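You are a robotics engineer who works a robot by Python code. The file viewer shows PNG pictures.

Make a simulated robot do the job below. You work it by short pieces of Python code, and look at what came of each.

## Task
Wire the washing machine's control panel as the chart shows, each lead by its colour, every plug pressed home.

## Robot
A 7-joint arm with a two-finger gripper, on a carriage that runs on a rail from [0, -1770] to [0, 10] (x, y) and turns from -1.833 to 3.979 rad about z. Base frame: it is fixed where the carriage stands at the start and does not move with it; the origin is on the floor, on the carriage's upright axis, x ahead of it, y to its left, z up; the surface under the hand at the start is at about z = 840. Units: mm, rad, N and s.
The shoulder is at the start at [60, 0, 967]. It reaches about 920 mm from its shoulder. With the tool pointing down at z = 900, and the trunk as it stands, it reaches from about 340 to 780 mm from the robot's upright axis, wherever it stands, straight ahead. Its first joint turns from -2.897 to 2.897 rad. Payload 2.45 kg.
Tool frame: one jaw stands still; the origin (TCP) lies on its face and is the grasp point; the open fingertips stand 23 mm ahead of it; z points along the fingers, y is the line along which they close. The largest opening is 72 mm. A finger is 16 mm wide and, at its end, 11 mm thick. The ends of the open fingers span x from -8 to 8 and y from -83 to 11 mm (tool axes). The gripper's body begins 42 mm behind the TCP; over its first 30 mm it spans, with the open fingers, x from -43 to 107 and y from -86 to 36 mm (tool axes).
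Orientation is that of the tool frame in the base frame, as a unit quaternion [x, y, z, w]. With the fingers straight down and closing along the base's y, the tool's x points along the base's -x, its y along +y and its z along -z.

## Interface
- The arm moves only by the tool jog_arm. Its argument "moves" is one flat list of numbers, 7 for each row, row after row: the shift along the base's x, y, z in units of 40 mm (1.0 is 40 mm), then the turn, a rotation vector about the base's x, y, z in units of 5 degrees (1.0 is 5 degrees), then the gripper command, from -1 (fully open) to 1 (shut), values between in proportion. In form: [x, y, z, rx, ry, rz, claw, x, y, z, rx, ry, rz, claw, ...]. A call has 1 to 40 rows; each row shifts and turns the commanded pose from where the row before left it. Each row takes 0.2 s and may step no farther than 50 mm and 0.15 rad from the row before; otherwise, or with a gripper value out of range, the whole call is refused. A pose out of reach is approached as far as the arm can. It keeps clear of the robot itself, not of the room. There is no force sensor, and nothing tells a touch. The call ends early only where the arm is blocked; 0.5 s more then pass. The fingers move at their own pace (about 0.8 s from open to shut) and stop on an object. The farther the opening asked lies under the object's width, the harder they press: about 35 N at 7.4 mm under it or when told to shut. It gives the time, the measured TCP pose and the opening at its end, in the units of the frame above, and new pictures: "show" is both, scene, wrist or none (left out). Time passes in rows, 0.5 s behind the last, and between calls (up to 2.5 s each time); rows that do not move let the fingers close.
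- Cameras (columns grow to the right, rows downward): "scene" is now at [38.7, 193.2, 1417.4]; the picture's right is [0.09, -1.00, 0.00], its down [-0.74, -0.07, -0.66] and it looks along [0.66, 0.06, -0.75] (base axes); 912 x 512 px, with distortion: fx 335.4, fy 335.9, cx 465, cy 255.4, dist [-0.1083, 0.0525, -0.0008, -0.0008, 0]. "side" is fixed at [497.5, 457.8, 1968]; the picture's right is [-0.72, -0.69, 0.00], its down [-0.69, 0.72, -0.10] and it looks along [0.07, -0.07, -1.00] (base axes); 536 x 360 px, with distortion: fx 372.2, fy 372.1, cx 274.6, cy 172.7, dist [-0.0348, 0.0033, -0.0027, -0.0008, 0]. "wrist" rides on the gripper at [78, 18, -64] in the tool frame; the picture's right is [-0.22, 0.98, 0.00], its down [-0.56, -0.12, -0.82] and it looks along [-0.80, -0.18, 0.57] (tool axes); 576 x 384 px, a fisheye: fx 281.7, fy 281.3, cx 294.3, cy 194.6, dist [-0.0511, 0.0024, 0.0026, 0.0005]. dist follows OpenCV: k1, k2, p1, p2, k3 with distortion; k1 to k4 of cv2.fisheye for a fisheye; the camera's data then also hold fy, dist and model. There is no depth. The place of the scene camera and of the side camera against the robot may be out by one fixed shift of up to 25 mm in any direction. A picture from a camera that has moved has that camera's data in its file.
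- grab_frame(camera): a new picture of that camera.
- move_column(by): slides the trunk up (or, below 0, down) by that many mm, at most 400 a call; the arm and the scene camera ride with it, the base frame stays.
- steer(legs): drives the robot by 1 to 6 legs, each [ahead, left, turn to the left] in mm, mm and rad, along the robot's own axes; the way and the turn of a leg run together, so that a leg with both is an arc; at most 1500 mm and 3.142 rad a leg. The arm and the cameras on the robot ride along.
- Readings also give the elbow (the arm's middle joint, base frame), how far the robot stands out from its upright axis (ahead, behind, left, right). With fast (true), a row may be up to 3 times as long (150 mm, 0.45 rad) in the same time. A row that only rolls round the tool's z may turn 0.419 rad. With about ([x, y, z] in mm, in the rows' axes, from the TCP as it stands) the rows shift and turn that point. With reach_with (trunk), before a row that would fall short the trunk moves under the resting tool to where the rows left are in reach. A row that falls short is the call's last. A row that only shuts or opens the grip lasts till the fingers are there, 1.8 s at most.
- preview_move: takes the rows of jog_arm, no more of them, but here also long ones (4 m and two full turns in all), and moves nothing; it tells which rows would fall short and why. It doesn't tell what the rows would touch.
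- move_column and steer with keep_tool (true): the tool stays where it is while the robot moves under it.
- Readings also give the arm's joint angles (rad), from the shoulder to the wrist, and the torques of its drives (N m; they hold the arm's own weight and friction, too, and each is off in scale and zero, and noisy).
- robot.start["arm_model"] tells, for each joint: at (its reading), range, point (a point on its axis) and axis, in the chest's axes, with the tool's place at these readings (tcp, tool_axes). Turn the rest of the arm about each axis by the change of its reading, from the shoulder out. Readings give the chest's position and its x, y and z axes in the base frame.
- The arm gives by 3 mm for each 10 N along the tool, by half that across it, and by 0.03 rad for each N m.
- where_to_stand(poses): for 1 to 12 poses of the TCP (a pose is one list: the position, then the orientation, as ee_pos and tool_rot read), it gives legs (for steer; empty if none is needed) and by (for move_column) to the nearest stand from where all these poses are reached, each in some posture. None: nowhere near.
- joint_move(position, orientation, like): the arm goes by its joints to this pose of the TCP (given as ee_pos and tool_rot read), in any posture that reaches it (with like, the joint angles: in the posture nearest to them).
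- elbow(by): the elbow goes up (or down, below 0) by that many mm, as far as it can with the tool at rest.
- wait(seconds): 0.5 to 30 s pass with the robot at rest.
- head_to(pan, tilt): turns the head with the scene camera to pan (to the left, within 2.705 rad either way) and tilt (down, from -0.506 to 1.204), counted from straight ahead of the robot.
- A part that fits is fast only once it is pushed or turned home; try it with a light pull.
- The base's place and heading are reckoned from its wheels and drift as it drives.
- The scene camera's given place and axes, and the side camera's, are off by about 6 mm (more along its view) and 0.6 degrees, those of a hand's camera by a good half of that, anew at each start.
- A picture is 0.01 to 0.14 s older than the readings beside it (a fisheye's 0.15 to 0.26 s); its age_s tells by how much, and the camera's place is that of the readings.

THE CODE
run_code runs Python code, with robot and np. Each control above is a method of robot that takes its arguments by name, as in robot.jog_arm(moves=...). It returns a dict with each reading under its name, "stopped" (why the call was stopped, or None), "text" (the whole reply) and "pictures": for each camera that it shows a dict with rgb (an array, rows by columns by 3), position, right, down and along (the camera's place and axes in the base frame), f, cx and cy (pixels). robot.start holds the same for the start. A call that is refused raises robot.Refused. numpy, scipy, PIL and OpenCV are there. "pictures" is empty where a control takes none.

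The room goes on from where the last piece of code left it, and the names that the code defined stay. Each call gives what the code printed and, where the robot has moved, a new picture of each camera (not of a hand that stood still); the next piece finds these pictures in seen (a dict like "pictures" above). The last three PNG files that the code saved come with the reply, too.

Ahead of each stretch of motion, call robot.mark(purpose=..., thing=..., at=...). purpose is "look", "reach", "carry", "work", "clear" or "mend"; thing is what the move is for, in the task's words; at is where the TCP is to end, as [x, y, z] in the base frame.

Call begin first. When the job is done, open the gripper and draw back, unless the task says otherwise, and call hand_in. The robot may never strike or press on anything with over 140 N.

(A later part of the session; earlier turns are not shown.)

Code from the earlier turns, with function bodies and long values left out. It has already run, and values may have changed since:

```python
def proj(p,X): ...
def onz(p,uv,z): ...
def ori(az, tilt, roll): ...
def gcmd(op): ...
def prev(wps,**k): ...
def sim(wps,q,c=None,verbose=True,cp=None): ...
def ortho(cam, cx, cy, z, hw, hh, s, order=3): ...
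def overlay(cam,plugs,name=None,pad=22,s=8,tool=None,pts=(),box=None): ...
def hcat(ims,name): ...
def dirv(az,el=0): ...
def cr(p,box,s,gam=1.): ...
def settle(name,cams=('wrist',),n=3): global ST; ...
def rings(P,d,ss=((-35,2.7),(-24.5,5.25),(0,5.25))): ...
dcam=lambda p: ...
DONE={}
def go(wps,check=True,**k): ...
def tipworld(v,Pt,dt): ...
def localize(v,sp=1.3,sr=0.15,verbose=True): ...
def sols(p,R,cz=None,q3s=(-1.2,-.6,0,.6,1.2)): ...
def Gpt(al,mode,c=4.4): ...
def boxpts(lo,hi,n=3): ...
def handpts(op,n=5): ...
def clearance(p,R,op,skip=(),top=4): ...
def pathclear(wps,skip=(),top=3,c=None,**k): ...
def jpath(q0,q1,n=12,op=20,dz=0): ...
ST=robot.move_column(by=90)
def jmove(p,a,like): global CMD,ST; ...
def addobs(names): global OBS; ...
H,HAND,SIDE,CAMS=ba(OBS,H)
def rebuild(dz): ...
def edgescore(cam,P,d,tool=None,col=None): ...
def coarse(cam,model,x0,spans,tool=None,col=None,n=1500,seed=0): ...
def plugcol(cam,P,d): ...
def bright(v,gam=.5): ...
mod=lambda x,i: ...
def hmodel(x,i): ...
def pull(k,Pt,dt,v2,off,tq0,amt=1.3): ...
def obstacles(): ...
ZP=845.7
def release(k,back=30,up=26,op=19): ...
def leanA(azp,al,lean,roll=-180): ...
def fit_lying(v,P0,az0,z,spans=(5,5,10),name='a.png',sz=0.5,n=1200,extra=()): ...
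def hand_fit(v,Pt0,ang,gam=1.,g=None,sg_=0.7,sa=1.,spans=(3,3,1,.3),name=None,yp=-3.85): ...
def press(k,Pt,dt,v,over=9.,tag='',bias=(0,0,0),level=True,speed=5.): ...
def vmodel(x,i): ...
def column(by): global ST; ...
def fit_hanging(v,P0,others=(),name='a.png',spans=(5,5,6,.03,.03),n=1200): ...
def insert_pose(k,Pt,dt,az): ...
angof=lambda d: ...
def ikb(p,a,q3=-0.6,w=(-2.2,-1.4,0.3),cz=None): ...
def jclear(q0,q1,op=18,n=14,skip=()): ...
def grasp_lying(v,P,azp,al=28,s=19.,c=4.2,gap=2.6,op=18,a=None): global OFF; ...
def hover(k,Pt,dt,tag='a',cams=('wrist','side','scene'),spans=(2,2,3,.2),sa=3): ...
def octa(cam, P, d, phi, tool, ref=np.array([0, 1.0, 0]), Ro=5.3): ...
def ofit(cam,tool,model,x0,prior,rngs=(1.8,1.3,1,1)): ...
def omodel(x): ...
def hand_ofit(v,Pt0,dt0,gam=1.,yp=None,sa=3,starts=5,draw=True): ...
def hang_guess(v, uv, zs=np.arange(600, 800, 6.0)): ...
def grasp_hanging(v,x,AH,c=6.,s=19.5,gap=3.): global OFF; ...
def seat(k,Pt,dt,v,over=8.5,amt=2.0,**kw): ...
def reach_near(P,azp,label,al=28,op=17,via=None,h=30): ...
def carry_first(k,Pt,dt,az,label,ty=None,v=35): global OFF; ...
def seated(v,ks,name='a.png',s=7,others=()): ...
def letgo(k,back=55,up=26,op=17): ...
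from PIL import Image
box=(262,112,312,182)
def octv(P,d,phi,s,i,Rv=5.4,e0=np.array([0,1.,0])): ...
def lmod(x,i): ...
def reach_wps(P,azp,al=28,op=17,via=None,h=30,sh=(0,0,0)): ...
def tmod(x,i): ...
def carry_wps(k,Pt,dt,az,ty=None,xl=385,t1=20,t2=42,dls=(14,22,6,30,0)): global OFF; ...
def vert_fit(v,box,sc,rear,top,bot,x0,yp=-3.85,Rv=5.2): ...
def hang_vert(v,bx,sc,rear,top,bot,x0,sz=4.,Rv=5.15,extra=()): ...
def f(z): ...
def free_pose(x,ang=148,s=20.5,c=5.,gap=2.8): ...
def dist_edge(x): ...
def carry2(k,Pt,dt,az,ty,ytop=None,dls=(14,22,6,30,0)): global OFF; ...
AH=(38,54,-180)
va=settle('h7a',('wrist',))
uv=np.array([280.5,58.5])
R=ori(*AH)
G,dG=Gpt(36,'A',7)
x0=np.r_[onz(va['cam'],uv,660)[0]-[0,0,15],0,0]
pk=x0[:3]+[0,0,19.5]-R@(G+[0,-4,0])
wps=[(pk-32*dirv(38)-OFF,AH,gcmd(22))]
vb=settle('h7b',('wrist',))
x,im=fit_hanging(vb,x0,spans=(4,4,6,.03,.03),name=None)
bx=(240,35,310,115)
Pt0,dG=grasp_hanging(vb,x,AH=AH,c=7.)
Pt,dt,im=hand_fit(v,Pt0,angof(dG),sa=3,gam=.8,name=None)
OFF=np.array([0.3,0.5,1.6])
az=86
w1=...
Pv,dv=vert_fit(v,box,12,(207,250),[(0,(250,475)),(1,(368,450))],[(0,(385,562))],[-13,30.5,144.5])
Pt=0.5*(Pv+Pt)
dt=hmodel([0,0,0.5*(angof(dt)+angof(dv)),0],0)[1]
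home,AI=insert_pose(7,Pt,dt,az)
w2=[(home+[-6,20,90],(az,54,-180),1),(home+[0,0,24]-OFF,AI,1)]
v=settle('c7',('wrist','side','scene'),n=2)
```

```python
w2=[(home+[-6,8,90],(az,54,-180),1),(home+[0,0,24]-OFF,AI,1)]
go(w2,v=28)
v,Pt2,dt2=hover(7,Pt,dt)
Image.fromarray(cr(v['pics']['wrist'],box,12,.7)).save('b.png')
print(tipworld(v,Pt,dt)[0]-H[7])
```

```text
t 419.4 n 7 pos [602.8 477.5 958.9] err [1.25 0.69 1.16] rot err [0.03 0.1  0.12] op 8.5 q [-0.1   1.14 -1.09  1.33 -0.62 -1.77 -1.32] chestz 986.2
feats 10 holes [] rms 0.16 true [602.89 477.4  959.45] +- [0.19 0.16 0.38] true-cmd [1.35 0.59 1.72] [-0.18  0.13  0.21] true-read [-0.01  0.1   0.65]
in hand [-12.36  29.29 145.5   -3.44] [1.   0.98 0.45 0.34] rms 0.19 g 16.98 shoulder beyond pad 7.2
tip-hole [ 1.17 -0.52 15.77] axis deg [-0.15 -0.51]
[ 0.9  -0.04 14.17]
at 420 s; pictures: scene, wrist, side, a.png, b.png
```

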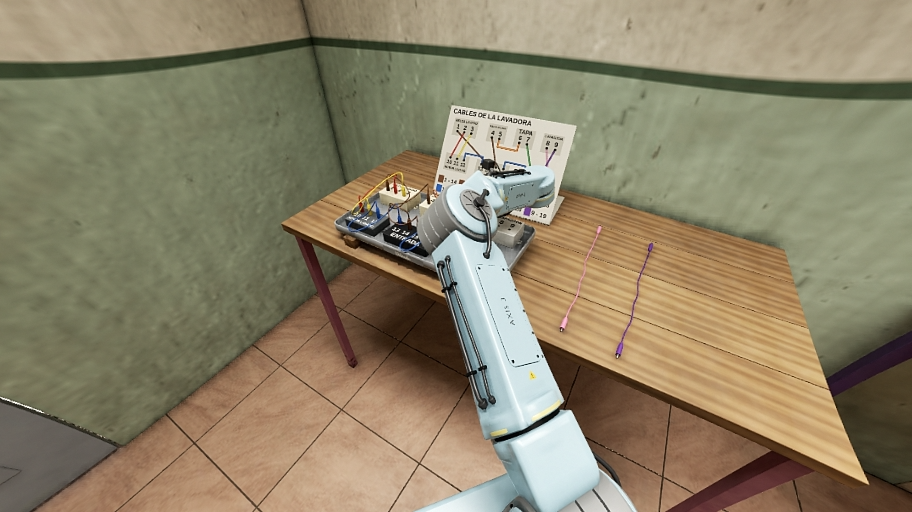

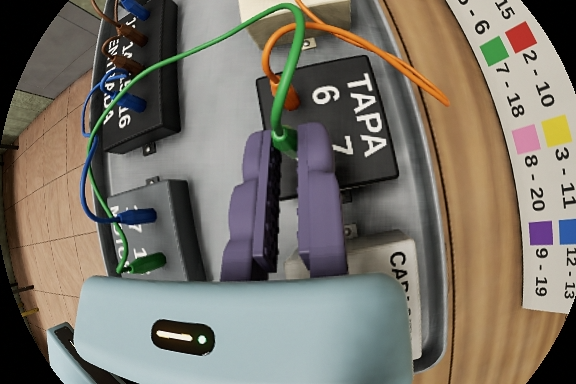

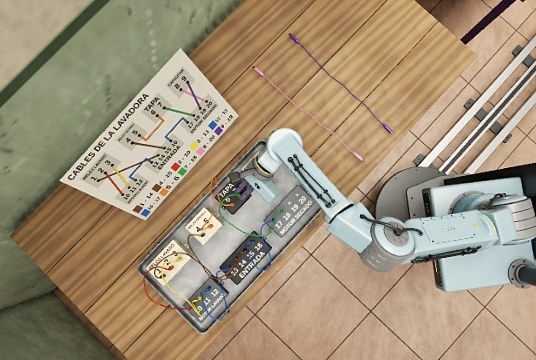

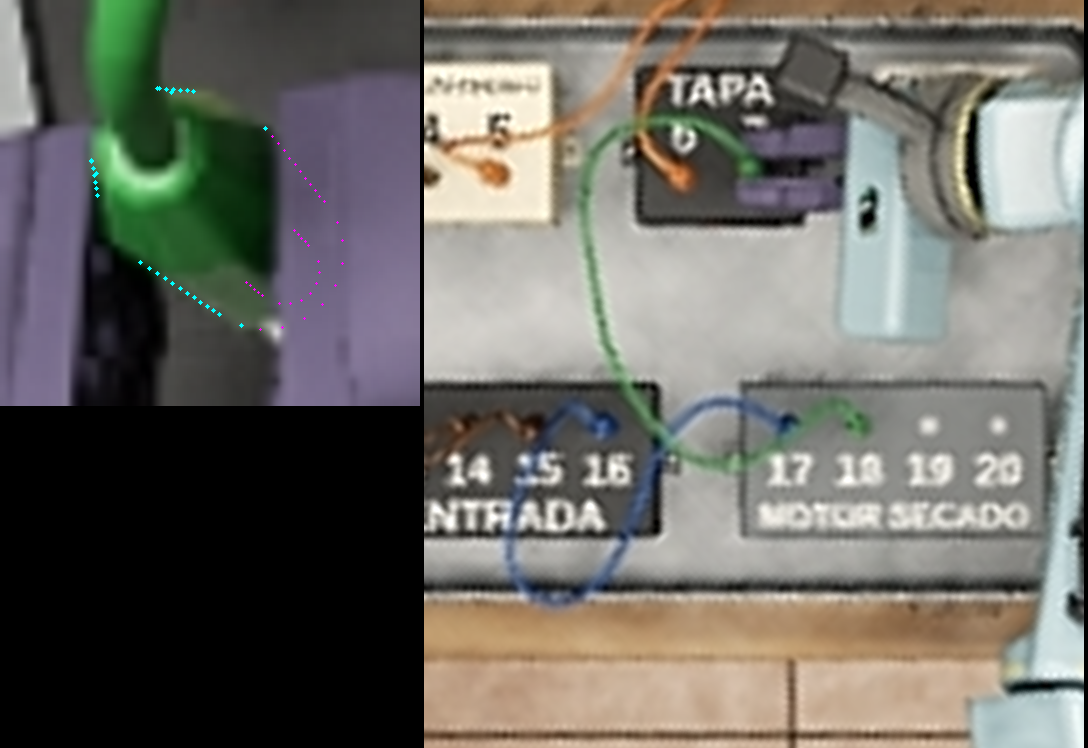

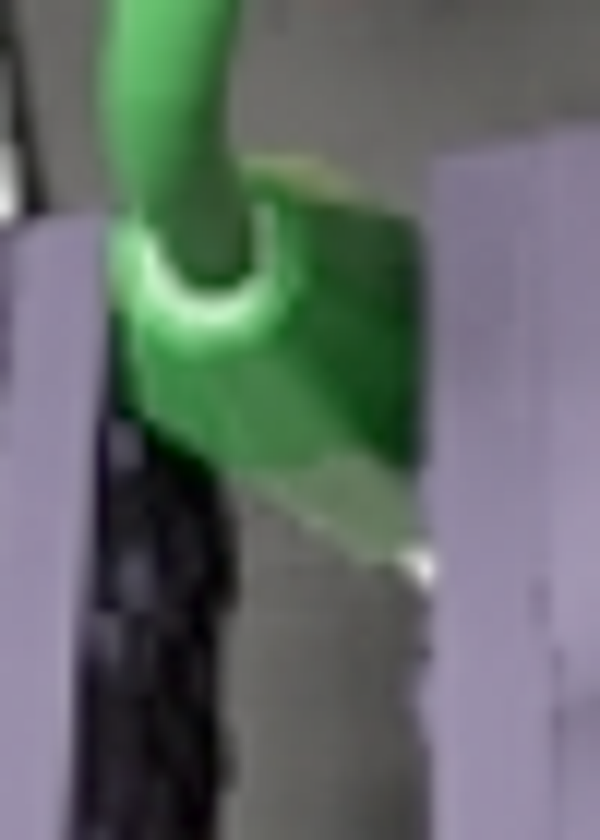

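```python
ok=seat(7,Pt,dt,v); print(ok)
```

```text
i7_p nf 7 tip-hole [ 0.23 -0.01 -9.84] axis [0.56 1.16] true-cmd [ 1.16 -0.2  10.04] F [ 1.31  2.58 18.73] [  1.57 -15.04  -3.47  -0.63] op 8.5
   lag [-0.19 -0.79  8.32]
in hand [-13.17  29.76 146.17  -3.69] [0.91 0.89 0.37 0.31] rms 0.20 g 16.91 shoulder beyond pad 8.1
i7_q nf 8 tip-hole [ 0.17 -0.16 -9.79] axis [0.45 0.03] true-cmd [1.35 1.19 0.11] F [ 4.18  1.22 -3.37] [ -0.54 -29.64  -7.58  -5.4 ] op 8.5
   lag [ 0.01  0.6  -1.6 ]
True
at 424 s; pictures: scene, wrist, side, a.png
```

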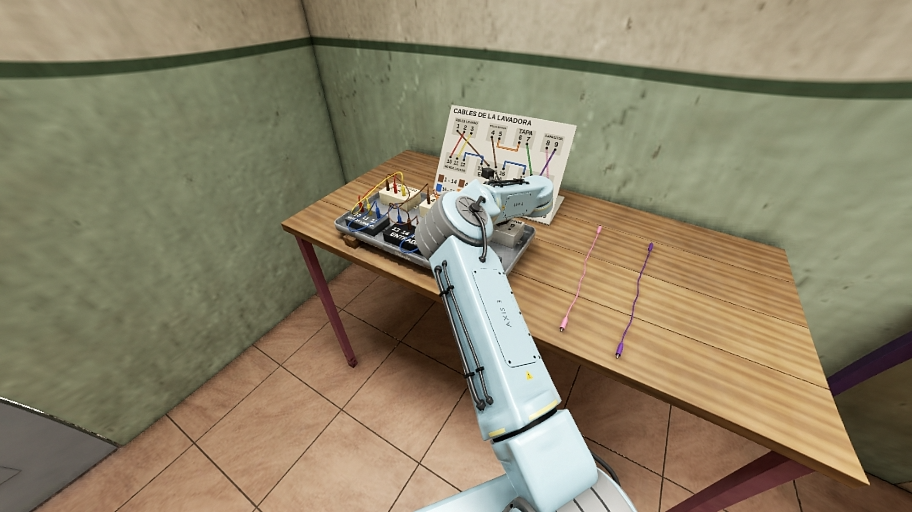

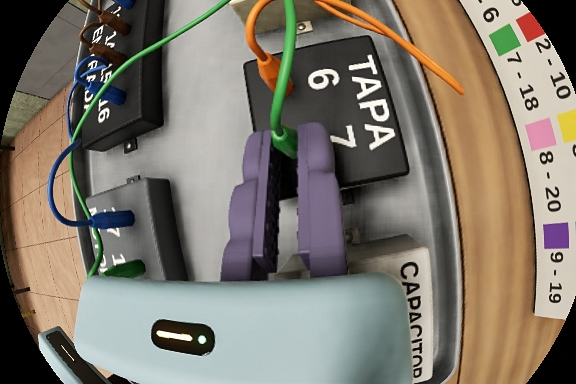

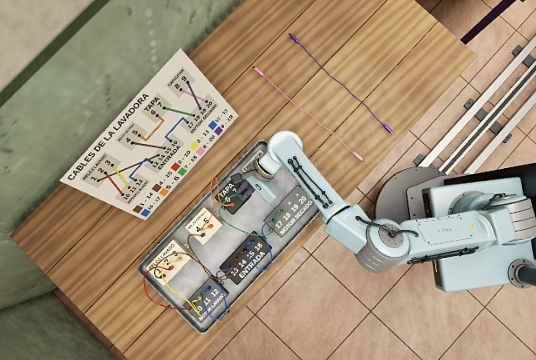

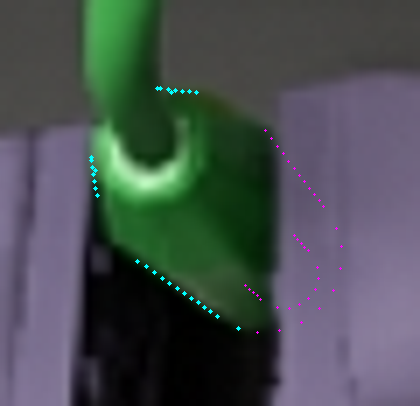

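```python
DONE[7]='green'; v=letgo(7,back=48,up=38,op=16); seated(v,[7,6,18,17])
Pn=np.array([407.5,44.4,ZP]); wps,pk=reach_wps(Pn,177.5,via=((.35,1030,42),(.7,1005,8))); q=sim(wps,ST['joint angles'])
```

```text
opening 16.2 None
t 426.0 n 4 pos [601.1 428.6 974.7] err [1.64 0.7  2.65] rot err [-0.06 -0.24  0.15] op 16.2 q [-0.07  1.07 -1.11  1.44 -0.63 -1.86 -1.37] chestz 984.3
feats 19 holes [19] rms 0.10 true [600.65 428.1  974.4 ] +- [0.12 0.12 0.15] true-cmd [1.2  0.2  2.35] [-0.11 -0.31  0.06] true-read [-0.55 -0.7  -0.2 ]
7 green shoulder above block 7.46 +- 1.39 tilt [0.9 3.9] rms 0.96
6 orange shoulder above block 0.46 +- 0.41 tilt [0.7 0.9] rms 0.34
18 green shoulder above block -0.07 +- 0.40 tilt [-1.  -0.4] rms 0.28
17 blue shoulder above block 0.38 +- 0.36 tilt [-0.6  0.3] rms 0.23
dl 8 (20, 'every row is in reach') [(32.3, 'fix', 'table'), (32.3, 'mov', 'table'), (38.5, 'fix', 'blk8')]
[ 543.62  291.05 1030.  ] (np.float64(28.75559977025999), 42, -180) [-0.48  0.99 -1.6   1.97 -1.04 -1.28 -0.96] err 0.0 step 0.10
[ 487.79  154.21 1005.  ] (np.float64(9.260595670260779), 8, -180) [-0.3   0.93 -1.6   1.94 -1.63 -1.52 -0.46] err 0.0 step 0.12
[446.88  76.01 945.56] (-2.5, -18.2, -180) [-0.02  0.97 -1.39  1.93 -1.8  -1.74 -0.25] err 0.0 step 0.08
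[429.93  36.91 895.56] (-2.5, -28, -180) [ 0.12  1.06 -1.28  1.93 -1.85 -1.75 -0.33] err 0.0 step 0.07
at 427 s; pictures: scene, wrist, side, a.png
```

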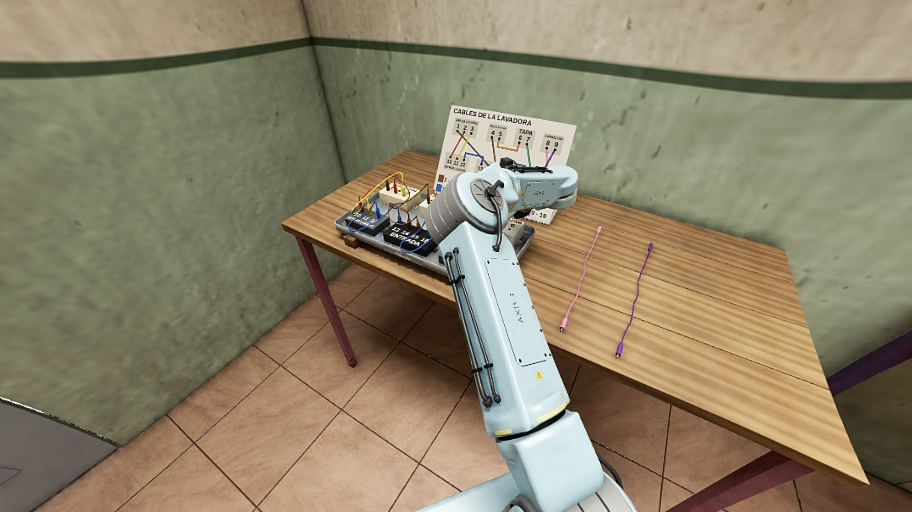

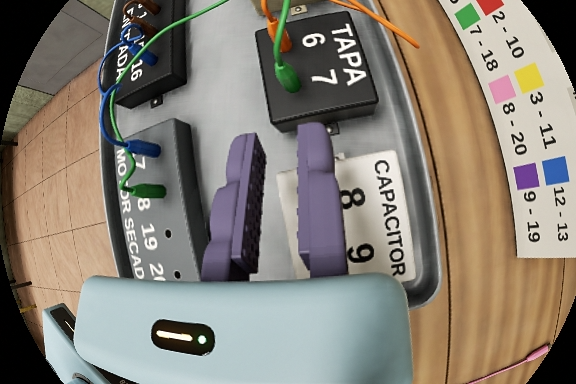

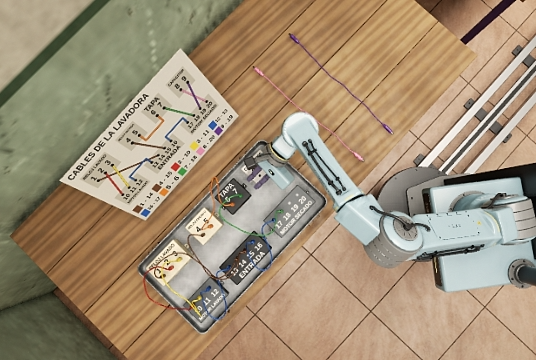

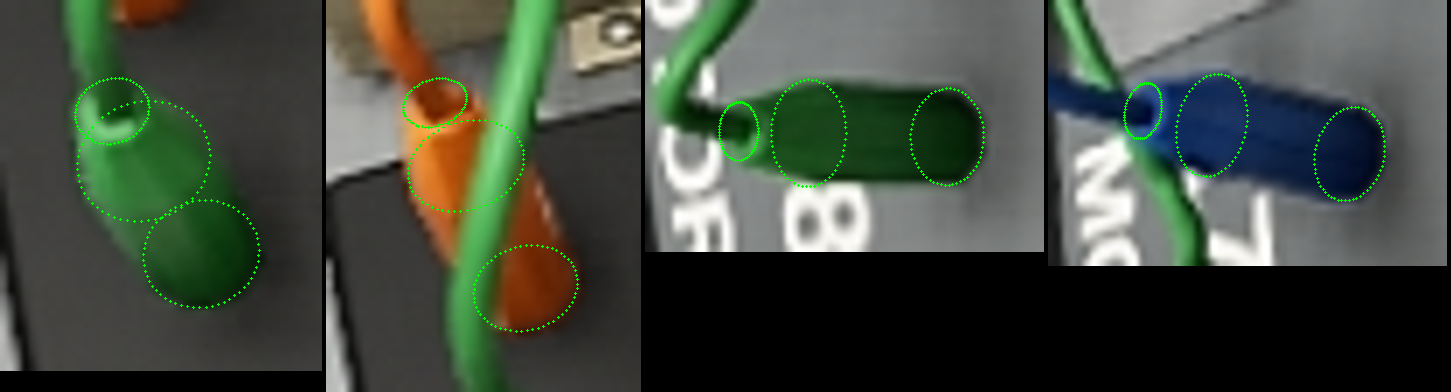

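```python
cam=v['cam']; ims=[]
for h,t in((0,(0,0)),(0,(0.02,0.05)),(3.5,(.015,.06)),(7.4,(.016,.068))):
    d=np.array([t[0],t[1],-1.]); d/=np.linalg.norm(d); P=H[7]+[0,0,-5+h]-5*d
    ims.append(overlay(bright(v,.6) if False else cam,[],pts=rings(P,d,((-34.3,2.9),(-24.5,5.2),(0,5.2))),pad=10,s=9))
hcat(ims,'a.png')
Image.fromarray(cr(v['pics']['wrist'],(265,45,315,105),14,.55)).save('b.png')
print(proj(cam,H[7][None]),proj(cam,H[7][None]+[0,0,34.3]))
```

```text
[[292.71  84.83]] [[281.41  62.34]]
at 427 s; pictures: a.png, b.png
```

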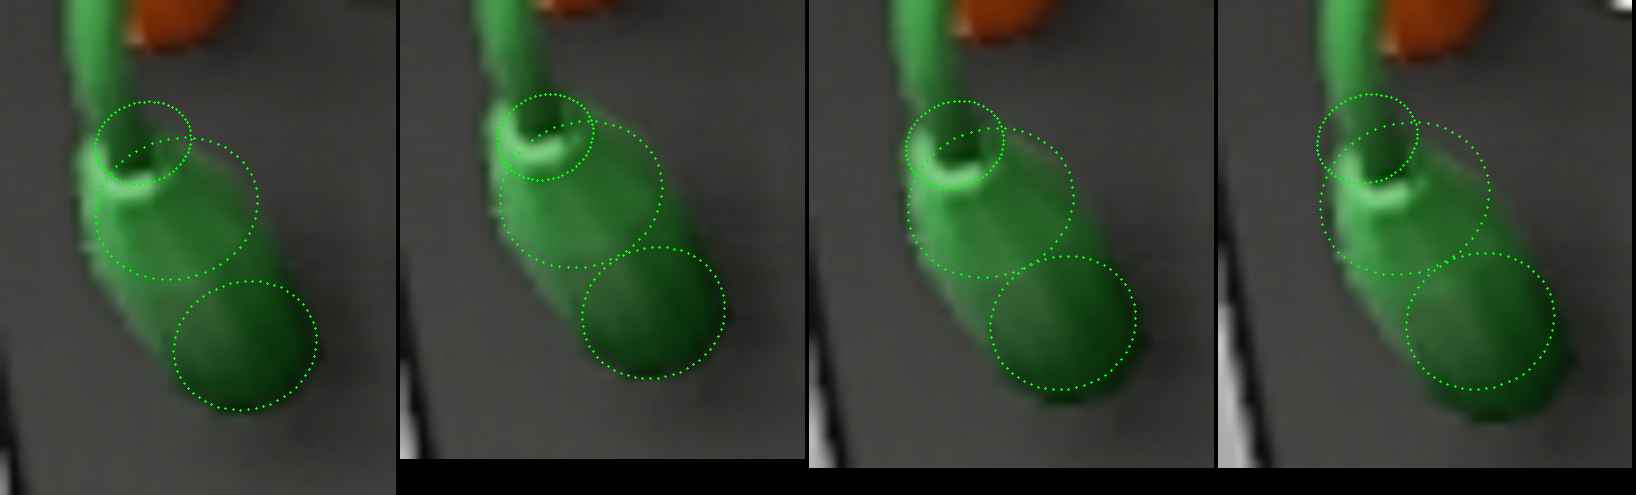

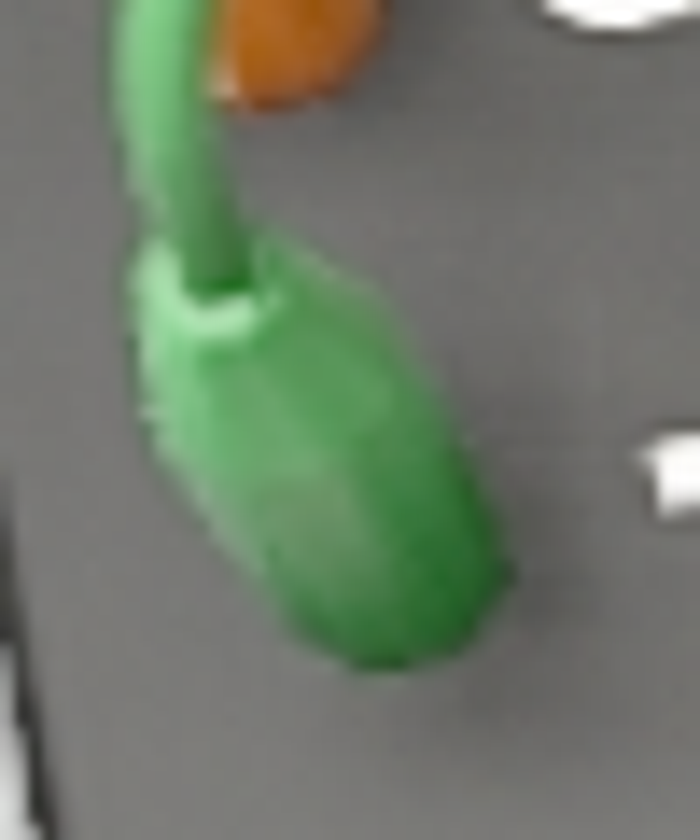

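```python
robot.mark(purpose="reach",thing="near plug of the purple lead 9-19",at=[float(a) for a in pk])
go(wps,v=45); v=settle('n19',('wrist',)); localize(v)
Pn,azp,im=fit_lying(v,Pn,177.5,ZP,spans=(4,4,5),name='a.png')
```

```text
t 431.0 n 20 pos [430.6  34.7 897.8] err [ 0.67 -2.21  2.24] rot err [-0.14  0.02  0.05] op 16.2 q [ 0.1   1.16 -1.39  1.93 -1.72 -1.87 -0.36] chestz 982.9
feats 0 holes [] rms 0.00 true [431.29  35.89 898.22] +- [1.3 1.3 1.3] true-cmd [ 1.36 -1.03  2.65] [-0.17 -0.06  0.04] true-read [0.89 0.69 0.22]
plug [407.05  44.5  177.49 845.58] [0.4  0.12 0.18 0.28] rms 0.28 score 15.0
at 431 s; pictures: scene, wrist, side, a.png
```

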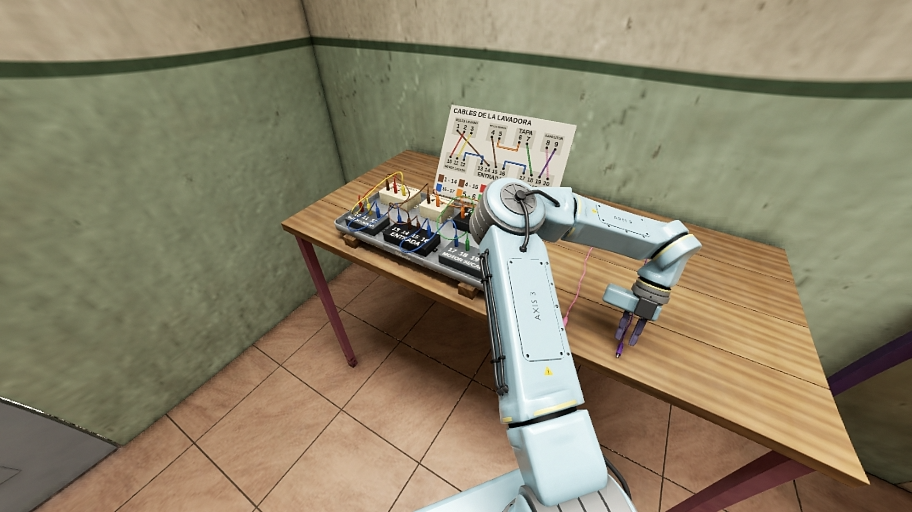

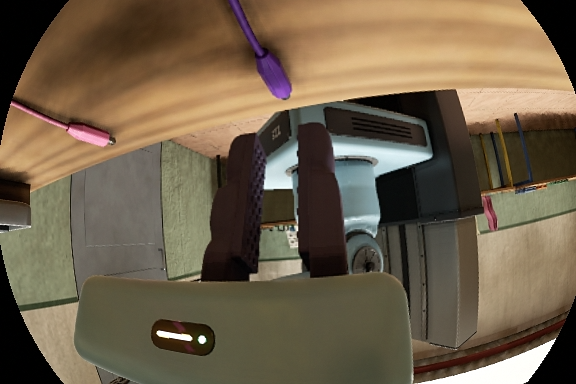

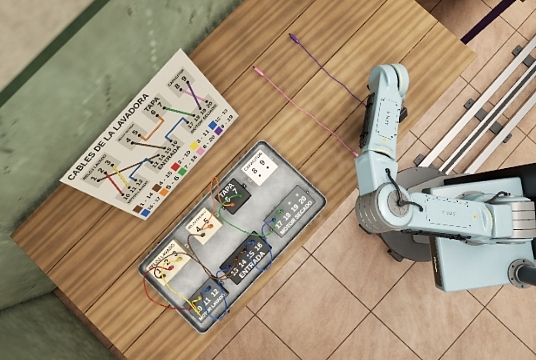

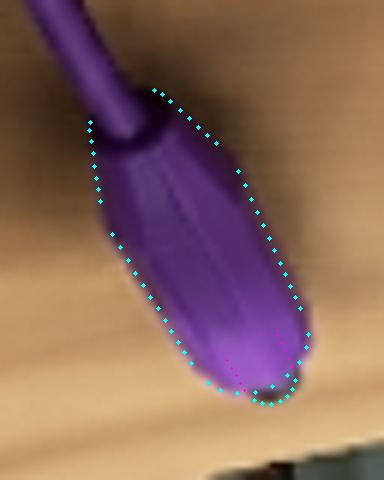

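```python
Pt0,dG=grasp_lying(v,Pn,azp,op=17,c=4.4,s=20)
v=settle('g19',('wrist',)); print('expected',Pt0)
Pt,dt,im=hand_fit(v,Pt0,152,gam=.6,name=None); hcat([im,cr(v['pics']['wrist'],box,10,.7)],'a.png')
Pt=0.5*(Pt+Pt0); dt=dG
wps,home=carry2(19,Pt,dt,36,ty=465,ytop=50); q=sim(wps,ST['joint angles'])
```

```text
grasp [430.48  36.96 865.24] [(0.4, 'fix', 'table'), (0.4, 'mov', 'table'), (29.2, 'cam', 'table')]
t 432.6 n 5 pos [430.9  37.1 863.6] err [ 1.78 -0.89  1.01] rot err [-0.03  0.02  0.03] op 16.2 q [ 0.11  1.22 -1.35  1.94 -1.68 -1.83 -0.39] chestz 982.4
opening 8.7 None
expected [-11.72  -3.9   28.5 ]
in hand [-13.07  27.83 151.35  -3.81] [0.81 0.75 0.49 0.26] rms 0.30 g 18.43 shoulder beyond pad 6.8
[473.24 400.64 926.97] (36, np.float64(62.0), -180) [(6.3, 'fix', 'blk17'), (6.3, 'mov', 'blk17'), (11.5, 'mov', 'plug18')]
14 (26, 'every row is in reach')
[(14.3, 'mov', 'plug18'), (28.6, 'fix', 'plug18'), (30.3, 'fix', 'blk17')]
[423.12  37.99 922.59] (np.float64(-2.5057359519937563), -18, -180) [ 0.02  1.09 -1.5   2.03 -1.7  -1.77 -0.46] err 0.0 step 0.07
[np.float64(407.06069065988174), np.float64(45.99348041101574), 1070] (np.float64(3.6289069899383524), 4, -180) [-0.26  0.84 -1.88  2.06 -1.77 -1.7  -0.55] err 0.0 step 0.10
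[385, 50, 1220] (np.float64(13.60373550280522), 20, -180) [-0.52  0.64 -2.22  1.87 -1.75 -1.84 -0.52] err 0.0 step 0.09
[335, np.float64(233.4523150057613), 1210] (np.float64(38.91285293191832), 40, -180) [-1.08  0.79 -2.38  2.1  -1.45 -1.71 -0.73] err 0.0 step 0.11
[312, np.float64(393.5496636468387), 1090] (np.float64(43.09816448148454), 54, -180) [-1.23  1.09 -2.04  2.34 -0.93 -1.39 -0.91] err 0.0 step 0.12
[348, np.float64(438.5496636468387), 1025] (39, 61, -180) [-1.14  1.25 -1.8   2.33 -0.59 -1.26 -1.  ] err 0.0 step 0.18
[np.float64(425.2378210987386), np.float64(415.8025937632732), np.float64(982.9695893862191)] (36, np.float64(62.0), -180) [-0.91  1.27 -1.64  2.28 -0.38 -1.3  -1.12] err 0.0 step 0.08
[472.24 399.84 949.67] (36, np.float64(62.0), -180) [-0.76  1.3  -1.53  2.22 -0.26 -1.36 -1.19] err 0.0 step 0.08
at 434 s; pictures: scene, wrist, side, a.png
```

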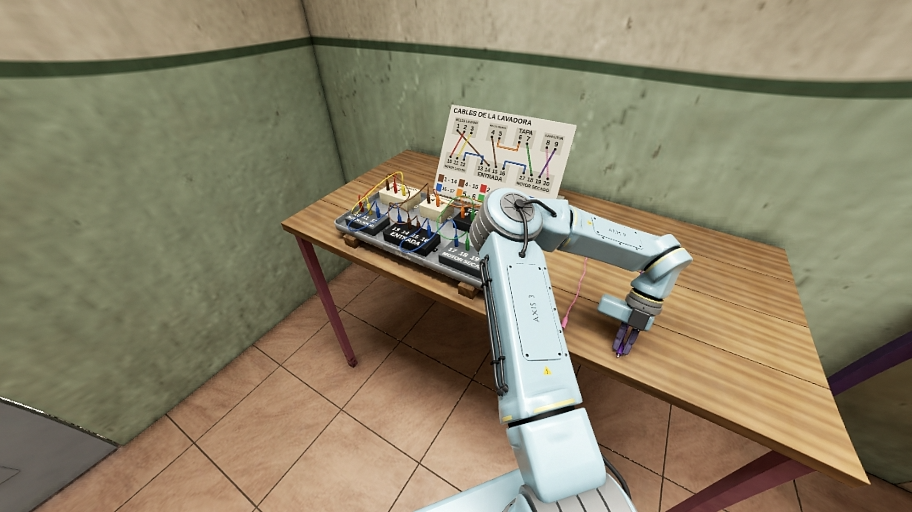

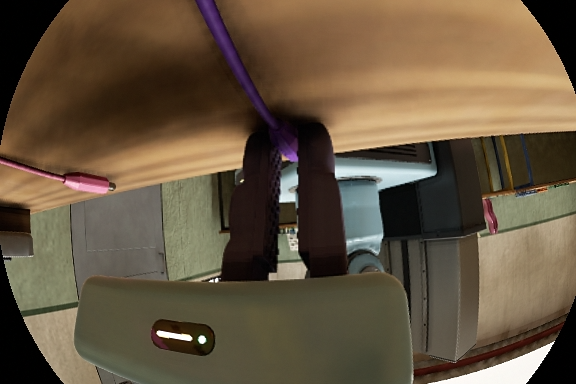

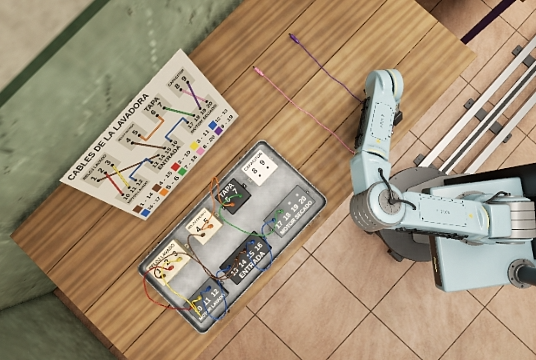

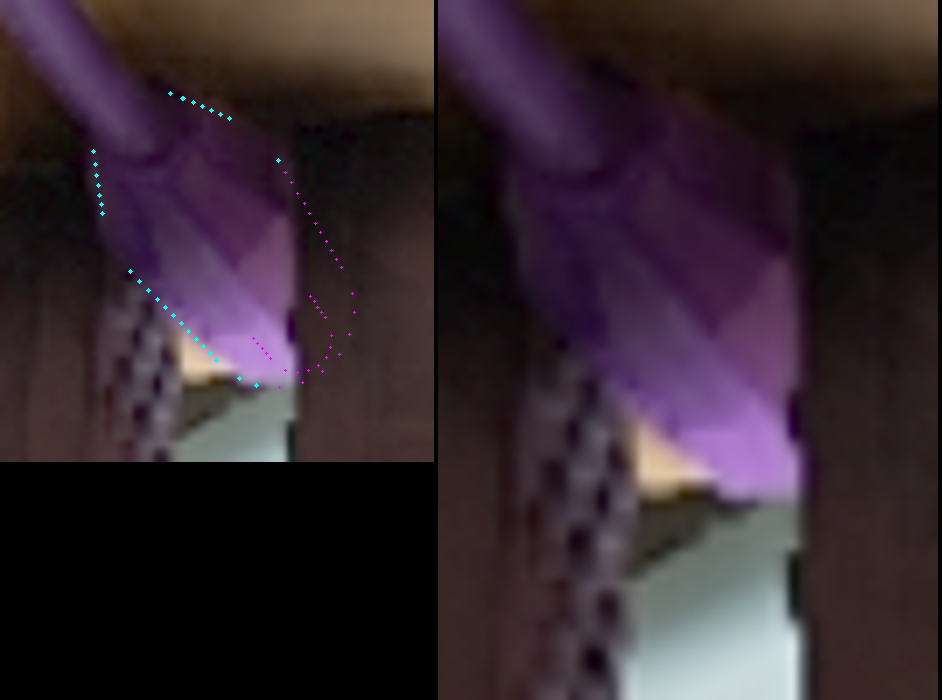

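```python
robot.mark(purpose="carry",thing="purple lead 9-19, first plug to socket 19",at=[float(a) for a in home])
go(wps,v=35)
v,Pt2,dt2=hover(19,Pt,dt)
Image.fromarray(cr(v['pics']['wrist'],box,12,.7)).save('b.png')
print(tipworld(v,Pt,dt)[0]-H[19])
```

```text
t 440.5 n 31 pos [476.5 399.8 951.6] err [ 4.26 -0.04  1.93] rot err [-0.04  0.06  0.02] op 8.7 q [-0.75  1.45 -1.65  2.22 -0.22 -1.5  -0.98] chestz 984.6
feats 14 holes [8, 9, 20] rms 0.11 true [474.97 401.12 952.64] +- [0.16 0.1  0.21] true-cmd [2.73 1.29 2.97] [-0.13  0.1   0.  ] true-read [0.27 1.52 1.64]
in hand [-11.97  27.61 151.24  -3.78] [0.87 0.83 0.55 0.29] rms 0.35 g 18.76 shoulder beyond pad 5.7
tip-hole [ 1.6   0.26 16.35] axis deg [0.52 0.32]
[ 1.68  0.41 15.72]
at 441 s; pictures: scene, wrist, side, a.png, b.png
```

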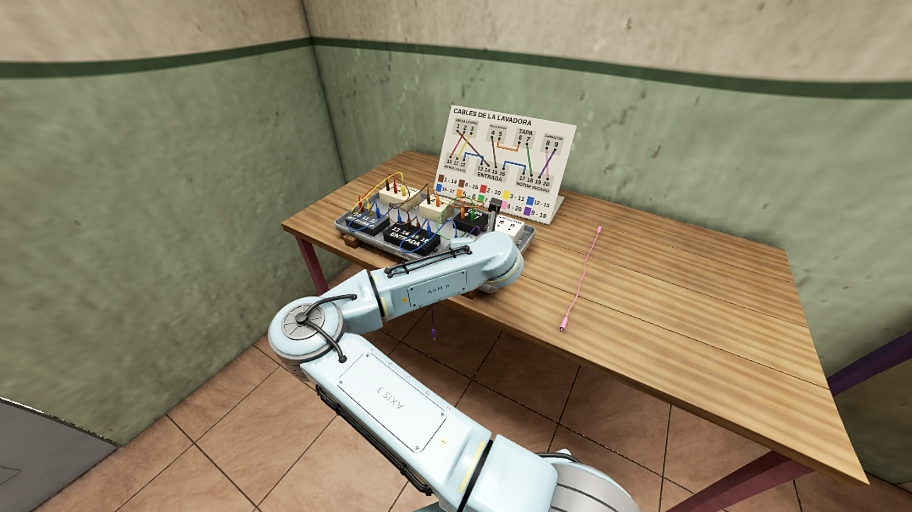

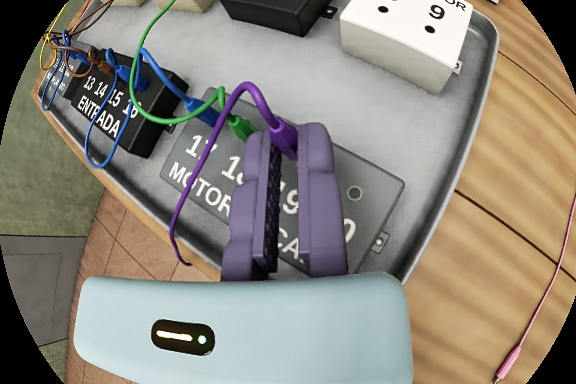

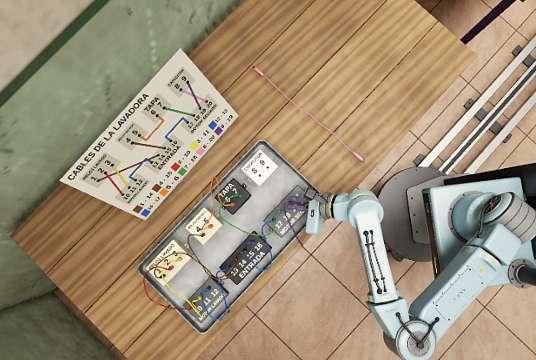

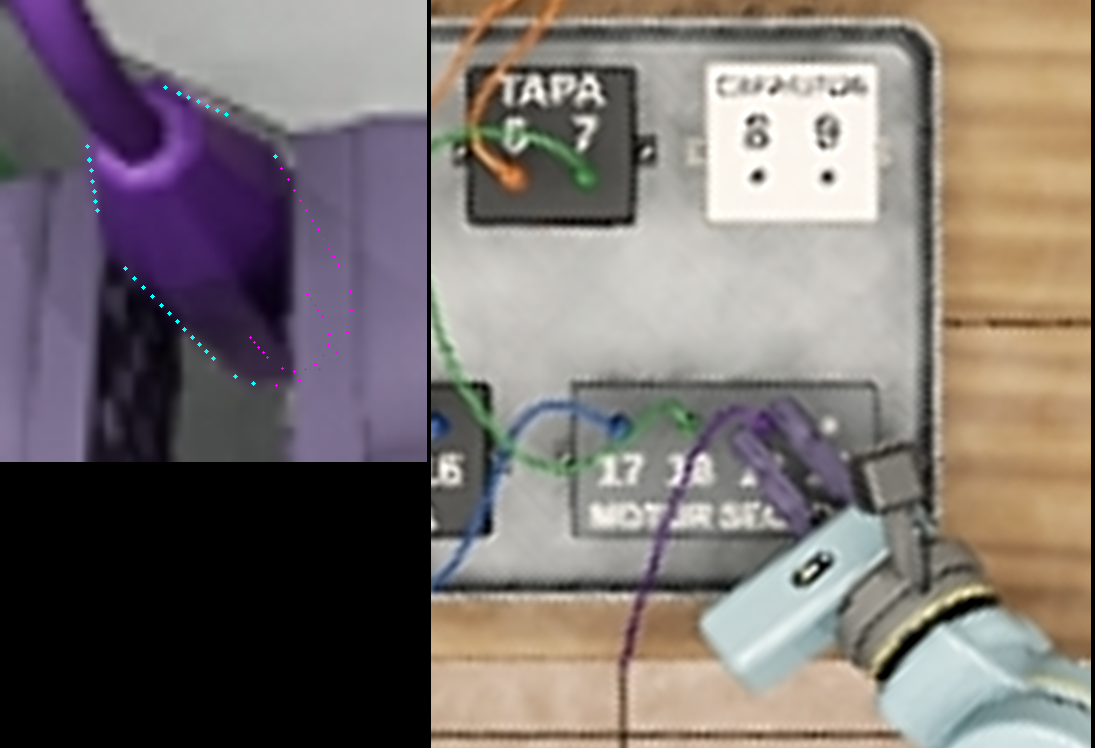

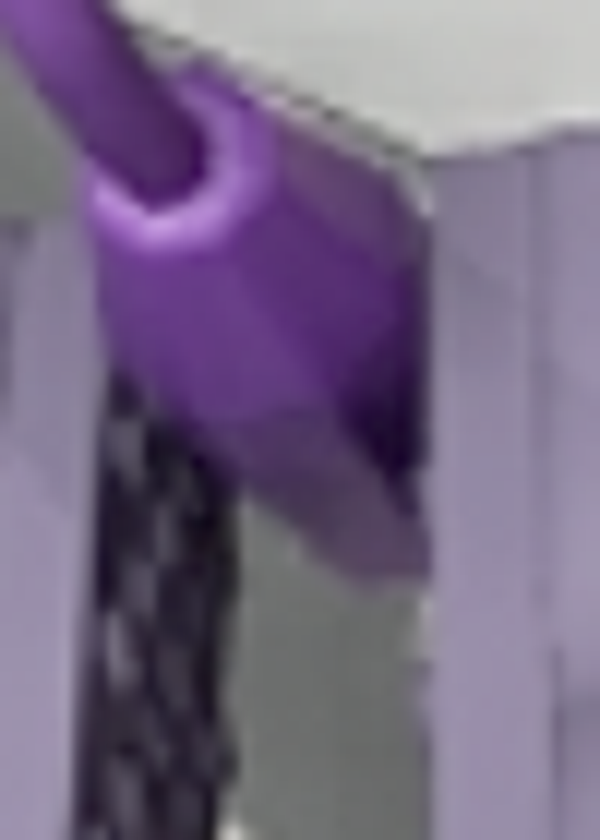

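```python
Pv,dv=vert_fit(v,box,12,(175,163),[(0,(198,420)),(1,(325,405))],[(0,(348,582))],[Pt[0],Pt[2],151.5])
print(tipworld(v,Pv,dv)[0]-H[19])
Pt=0.4*Pv+0.3*Pt2+0.3*Pt; dt=hmodel([0,0,0.5*(151.5+angof(dv)),0],0)[1]
ok=seat(19,Pt,dt,v); print(ok)
```

```text
vert [-12.13  27.84 151.19  -3.82   2.01] [0.78 0.69 0.48 0.21 0.03] cost 1.6 g 18.55 tip [-20.8   -3.82  32.61]
[ 1.68  0.37 16.11]
i19_p nf 11 tip-hole [  0.02  -0.02 -10.96] axis [1.06 0.96] true-cmd [ 2.07  0.76 10.02] F [ 7.75  2.37 18.47] [ -0.69 -14.99  -0.58   0.26] op 8.7
   lag [-0.66 -0.53  7.05]
in hand [-12.68  28.33 150.9   -4.  ] [0.97 0.95 0.47 0.33] rms 0.30 g 18.78 shoulder beyond pad 6.7
i19_q nf 11 tip-hole [ -0.13  -0.09 -11.  ] axis [ 0.04 -0.07] true-cmd [3.22 1.8  1.42] F [ 4.9   0.24 -1.71] [ -0.73 -21.36  -9.9   -1.39] op 8.7
   lag [ 0.48  0.51 -1.55]
True
at 445 s; pictures: scene, wrist, side, a.png
```

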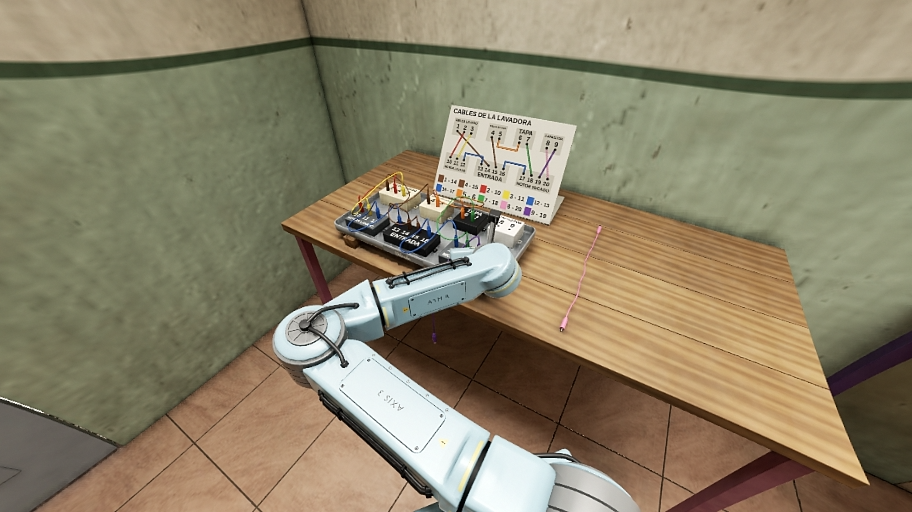

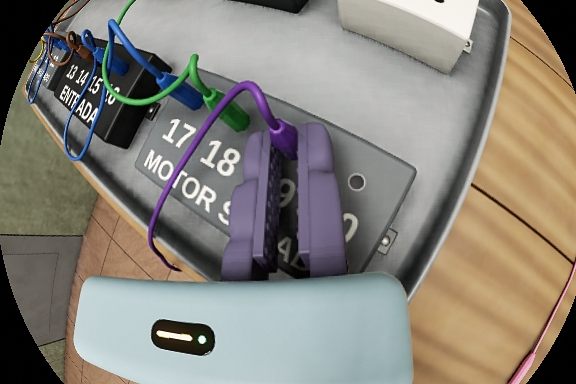

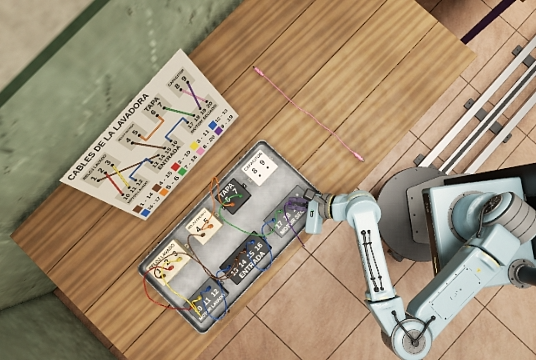

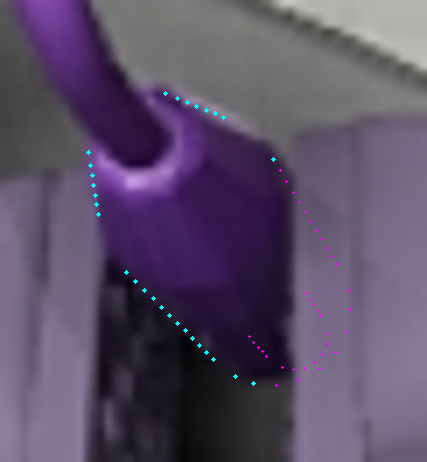

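```python
DONE[19]='purple'; v=letgo(19,back=48,up=30,op=17); seated(v,[19,18])
Pn=np.array([416.5,168.,ZP]); wps,pk=reach_wps(Pn,182.5,via=((.35,995,38),(.7,985,6))); q=sim(wps,ST['joint angles'])
```

```text
opening 17.0 None
t 447.8 n 3 pos [435.  368.3 953.6] err [ 2.19 -0.55  0.58] rot err [ 0.07 -0.25 -0.04] op 17.0 q [-0.81  1.41 -1.65  2.38 -0.19 -1.59 -1.04] chestz 985.5
feats 12 holes [20] rms 0.12 true [434.88 369.61 954.14] +- [0.22 0.14 0.42] true-cmd [2.07 0.76 1.13] [ 0.06 -0.18 -0.1 ] true-read [-0.22  1.21  0.74]
19 purple shoulder above block 0.38 +- 0.49 tilt [2.6 0.7] rms 0.24
18 green shoulder above block 0.29 +- 0.42 tilt [0.9 0.4] rms 0.20
dl 8 (15, 'every row is in reach') [(32.0, 'fix', 'table'), (32.0, 'mov', 'table'), (38.6, 'fix', 'blk17')]
[438.65 296.62 995.  ] (np.float64(34.7026054056982), 38, -180) [-0.66  1.23 -1.83  2.26 -0.82 -1.72 -0.9 ] err 0.0 step 0.16
[444.49 224.4  985.  ] (np.float64(16.904252338042415), 6, -180) [-0.47  1.17 -1.77  2.02 -1.35 -1.83 -0.44] err 0.0 step 0.12
[438.83 183.13 945.56] (2.5, -18.2, -180) [-0.26  1.13 -1.53  1.89 -1.54 -2.   -0.09] err 0.0 step 0.09
[439.5  162.5  895.56] (2.5, -28, -180) [-0.14  1.19 -1.39  1.85 -1.56 -2.03 -0.09] err 0.0 step 0.07
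at 448 s; pictures: scene, wrist, side, a.png
```

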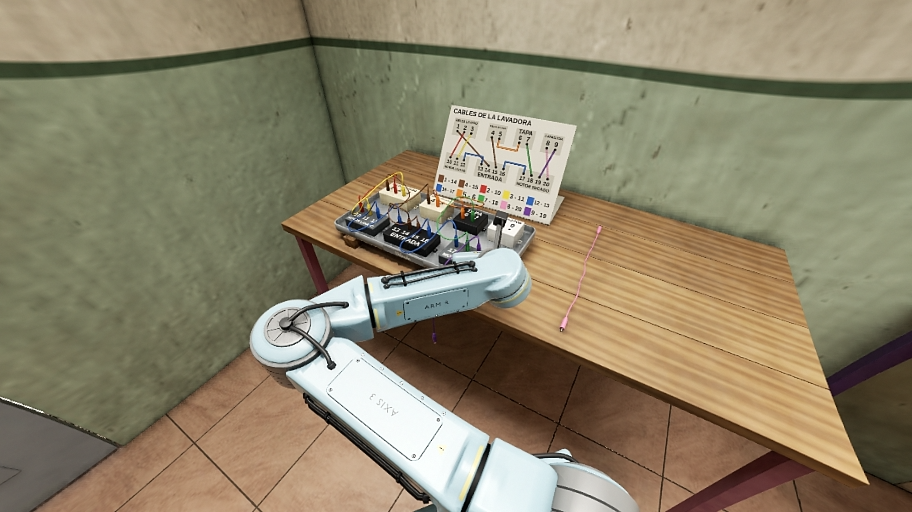

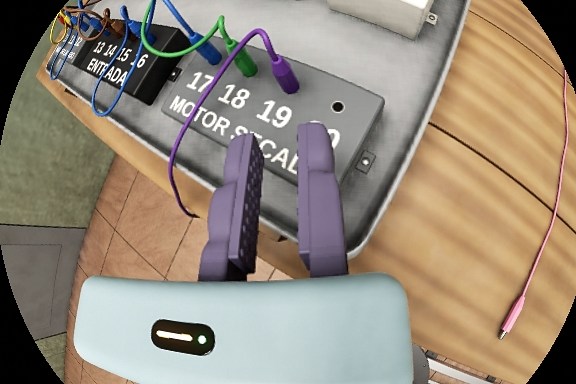

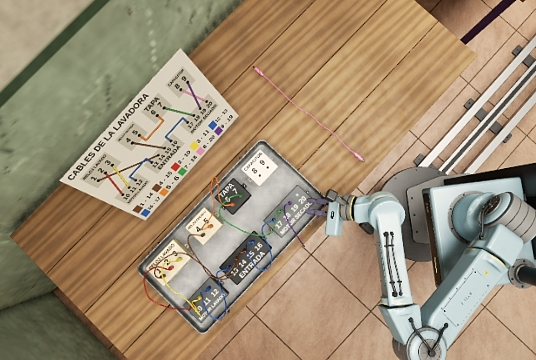

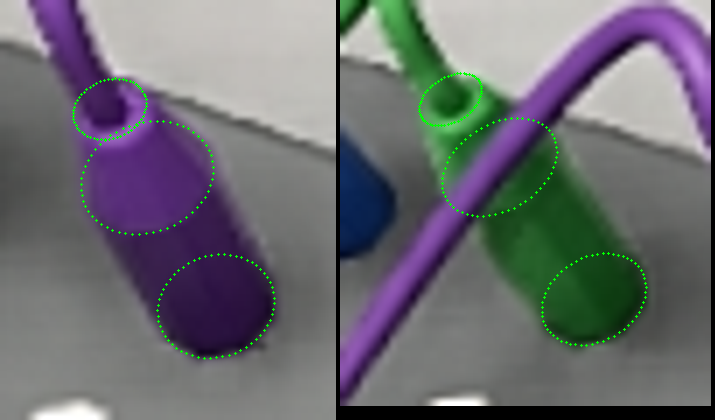

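```python
robot.mark(purpose="reach",thing="near plug of the pink lead 8-20",at=[float(a) for a in pk])
go(wps,v=45); v=settle('n20',('wrist',)); localize(v)
Pn,azp,im=fit_lying(v,Pn,182.5,ZP,spans=(4,4,5),name='a.png')
```

```text
t 451.5 n 14 pos [439.2 161.7 897.5] err [-0.3  -0.8   1.94] rot err [-0.25  0.01  0.28] op 17.0 q [-0.15  1.27 -1.47  1.85 -1.45 -2.15 -0.08] chestz 984.5
feats 0 holes [] rms 0.00 true [440.5  162.28 897.56] +- [1.3 1.3 1.3] true-cmd [ 1.01 -0.21  2.  ] [-0.1  -0.09  0.1 ] true-read [ 0.8   0.28 -0.44]
plug [415.26 168.11 181.74 846.15] [0.48 0.1  0.21 0.3 ] rms 0.30 score 15.0
at 452 s; pictures: scene, wrist, side, a.png
```

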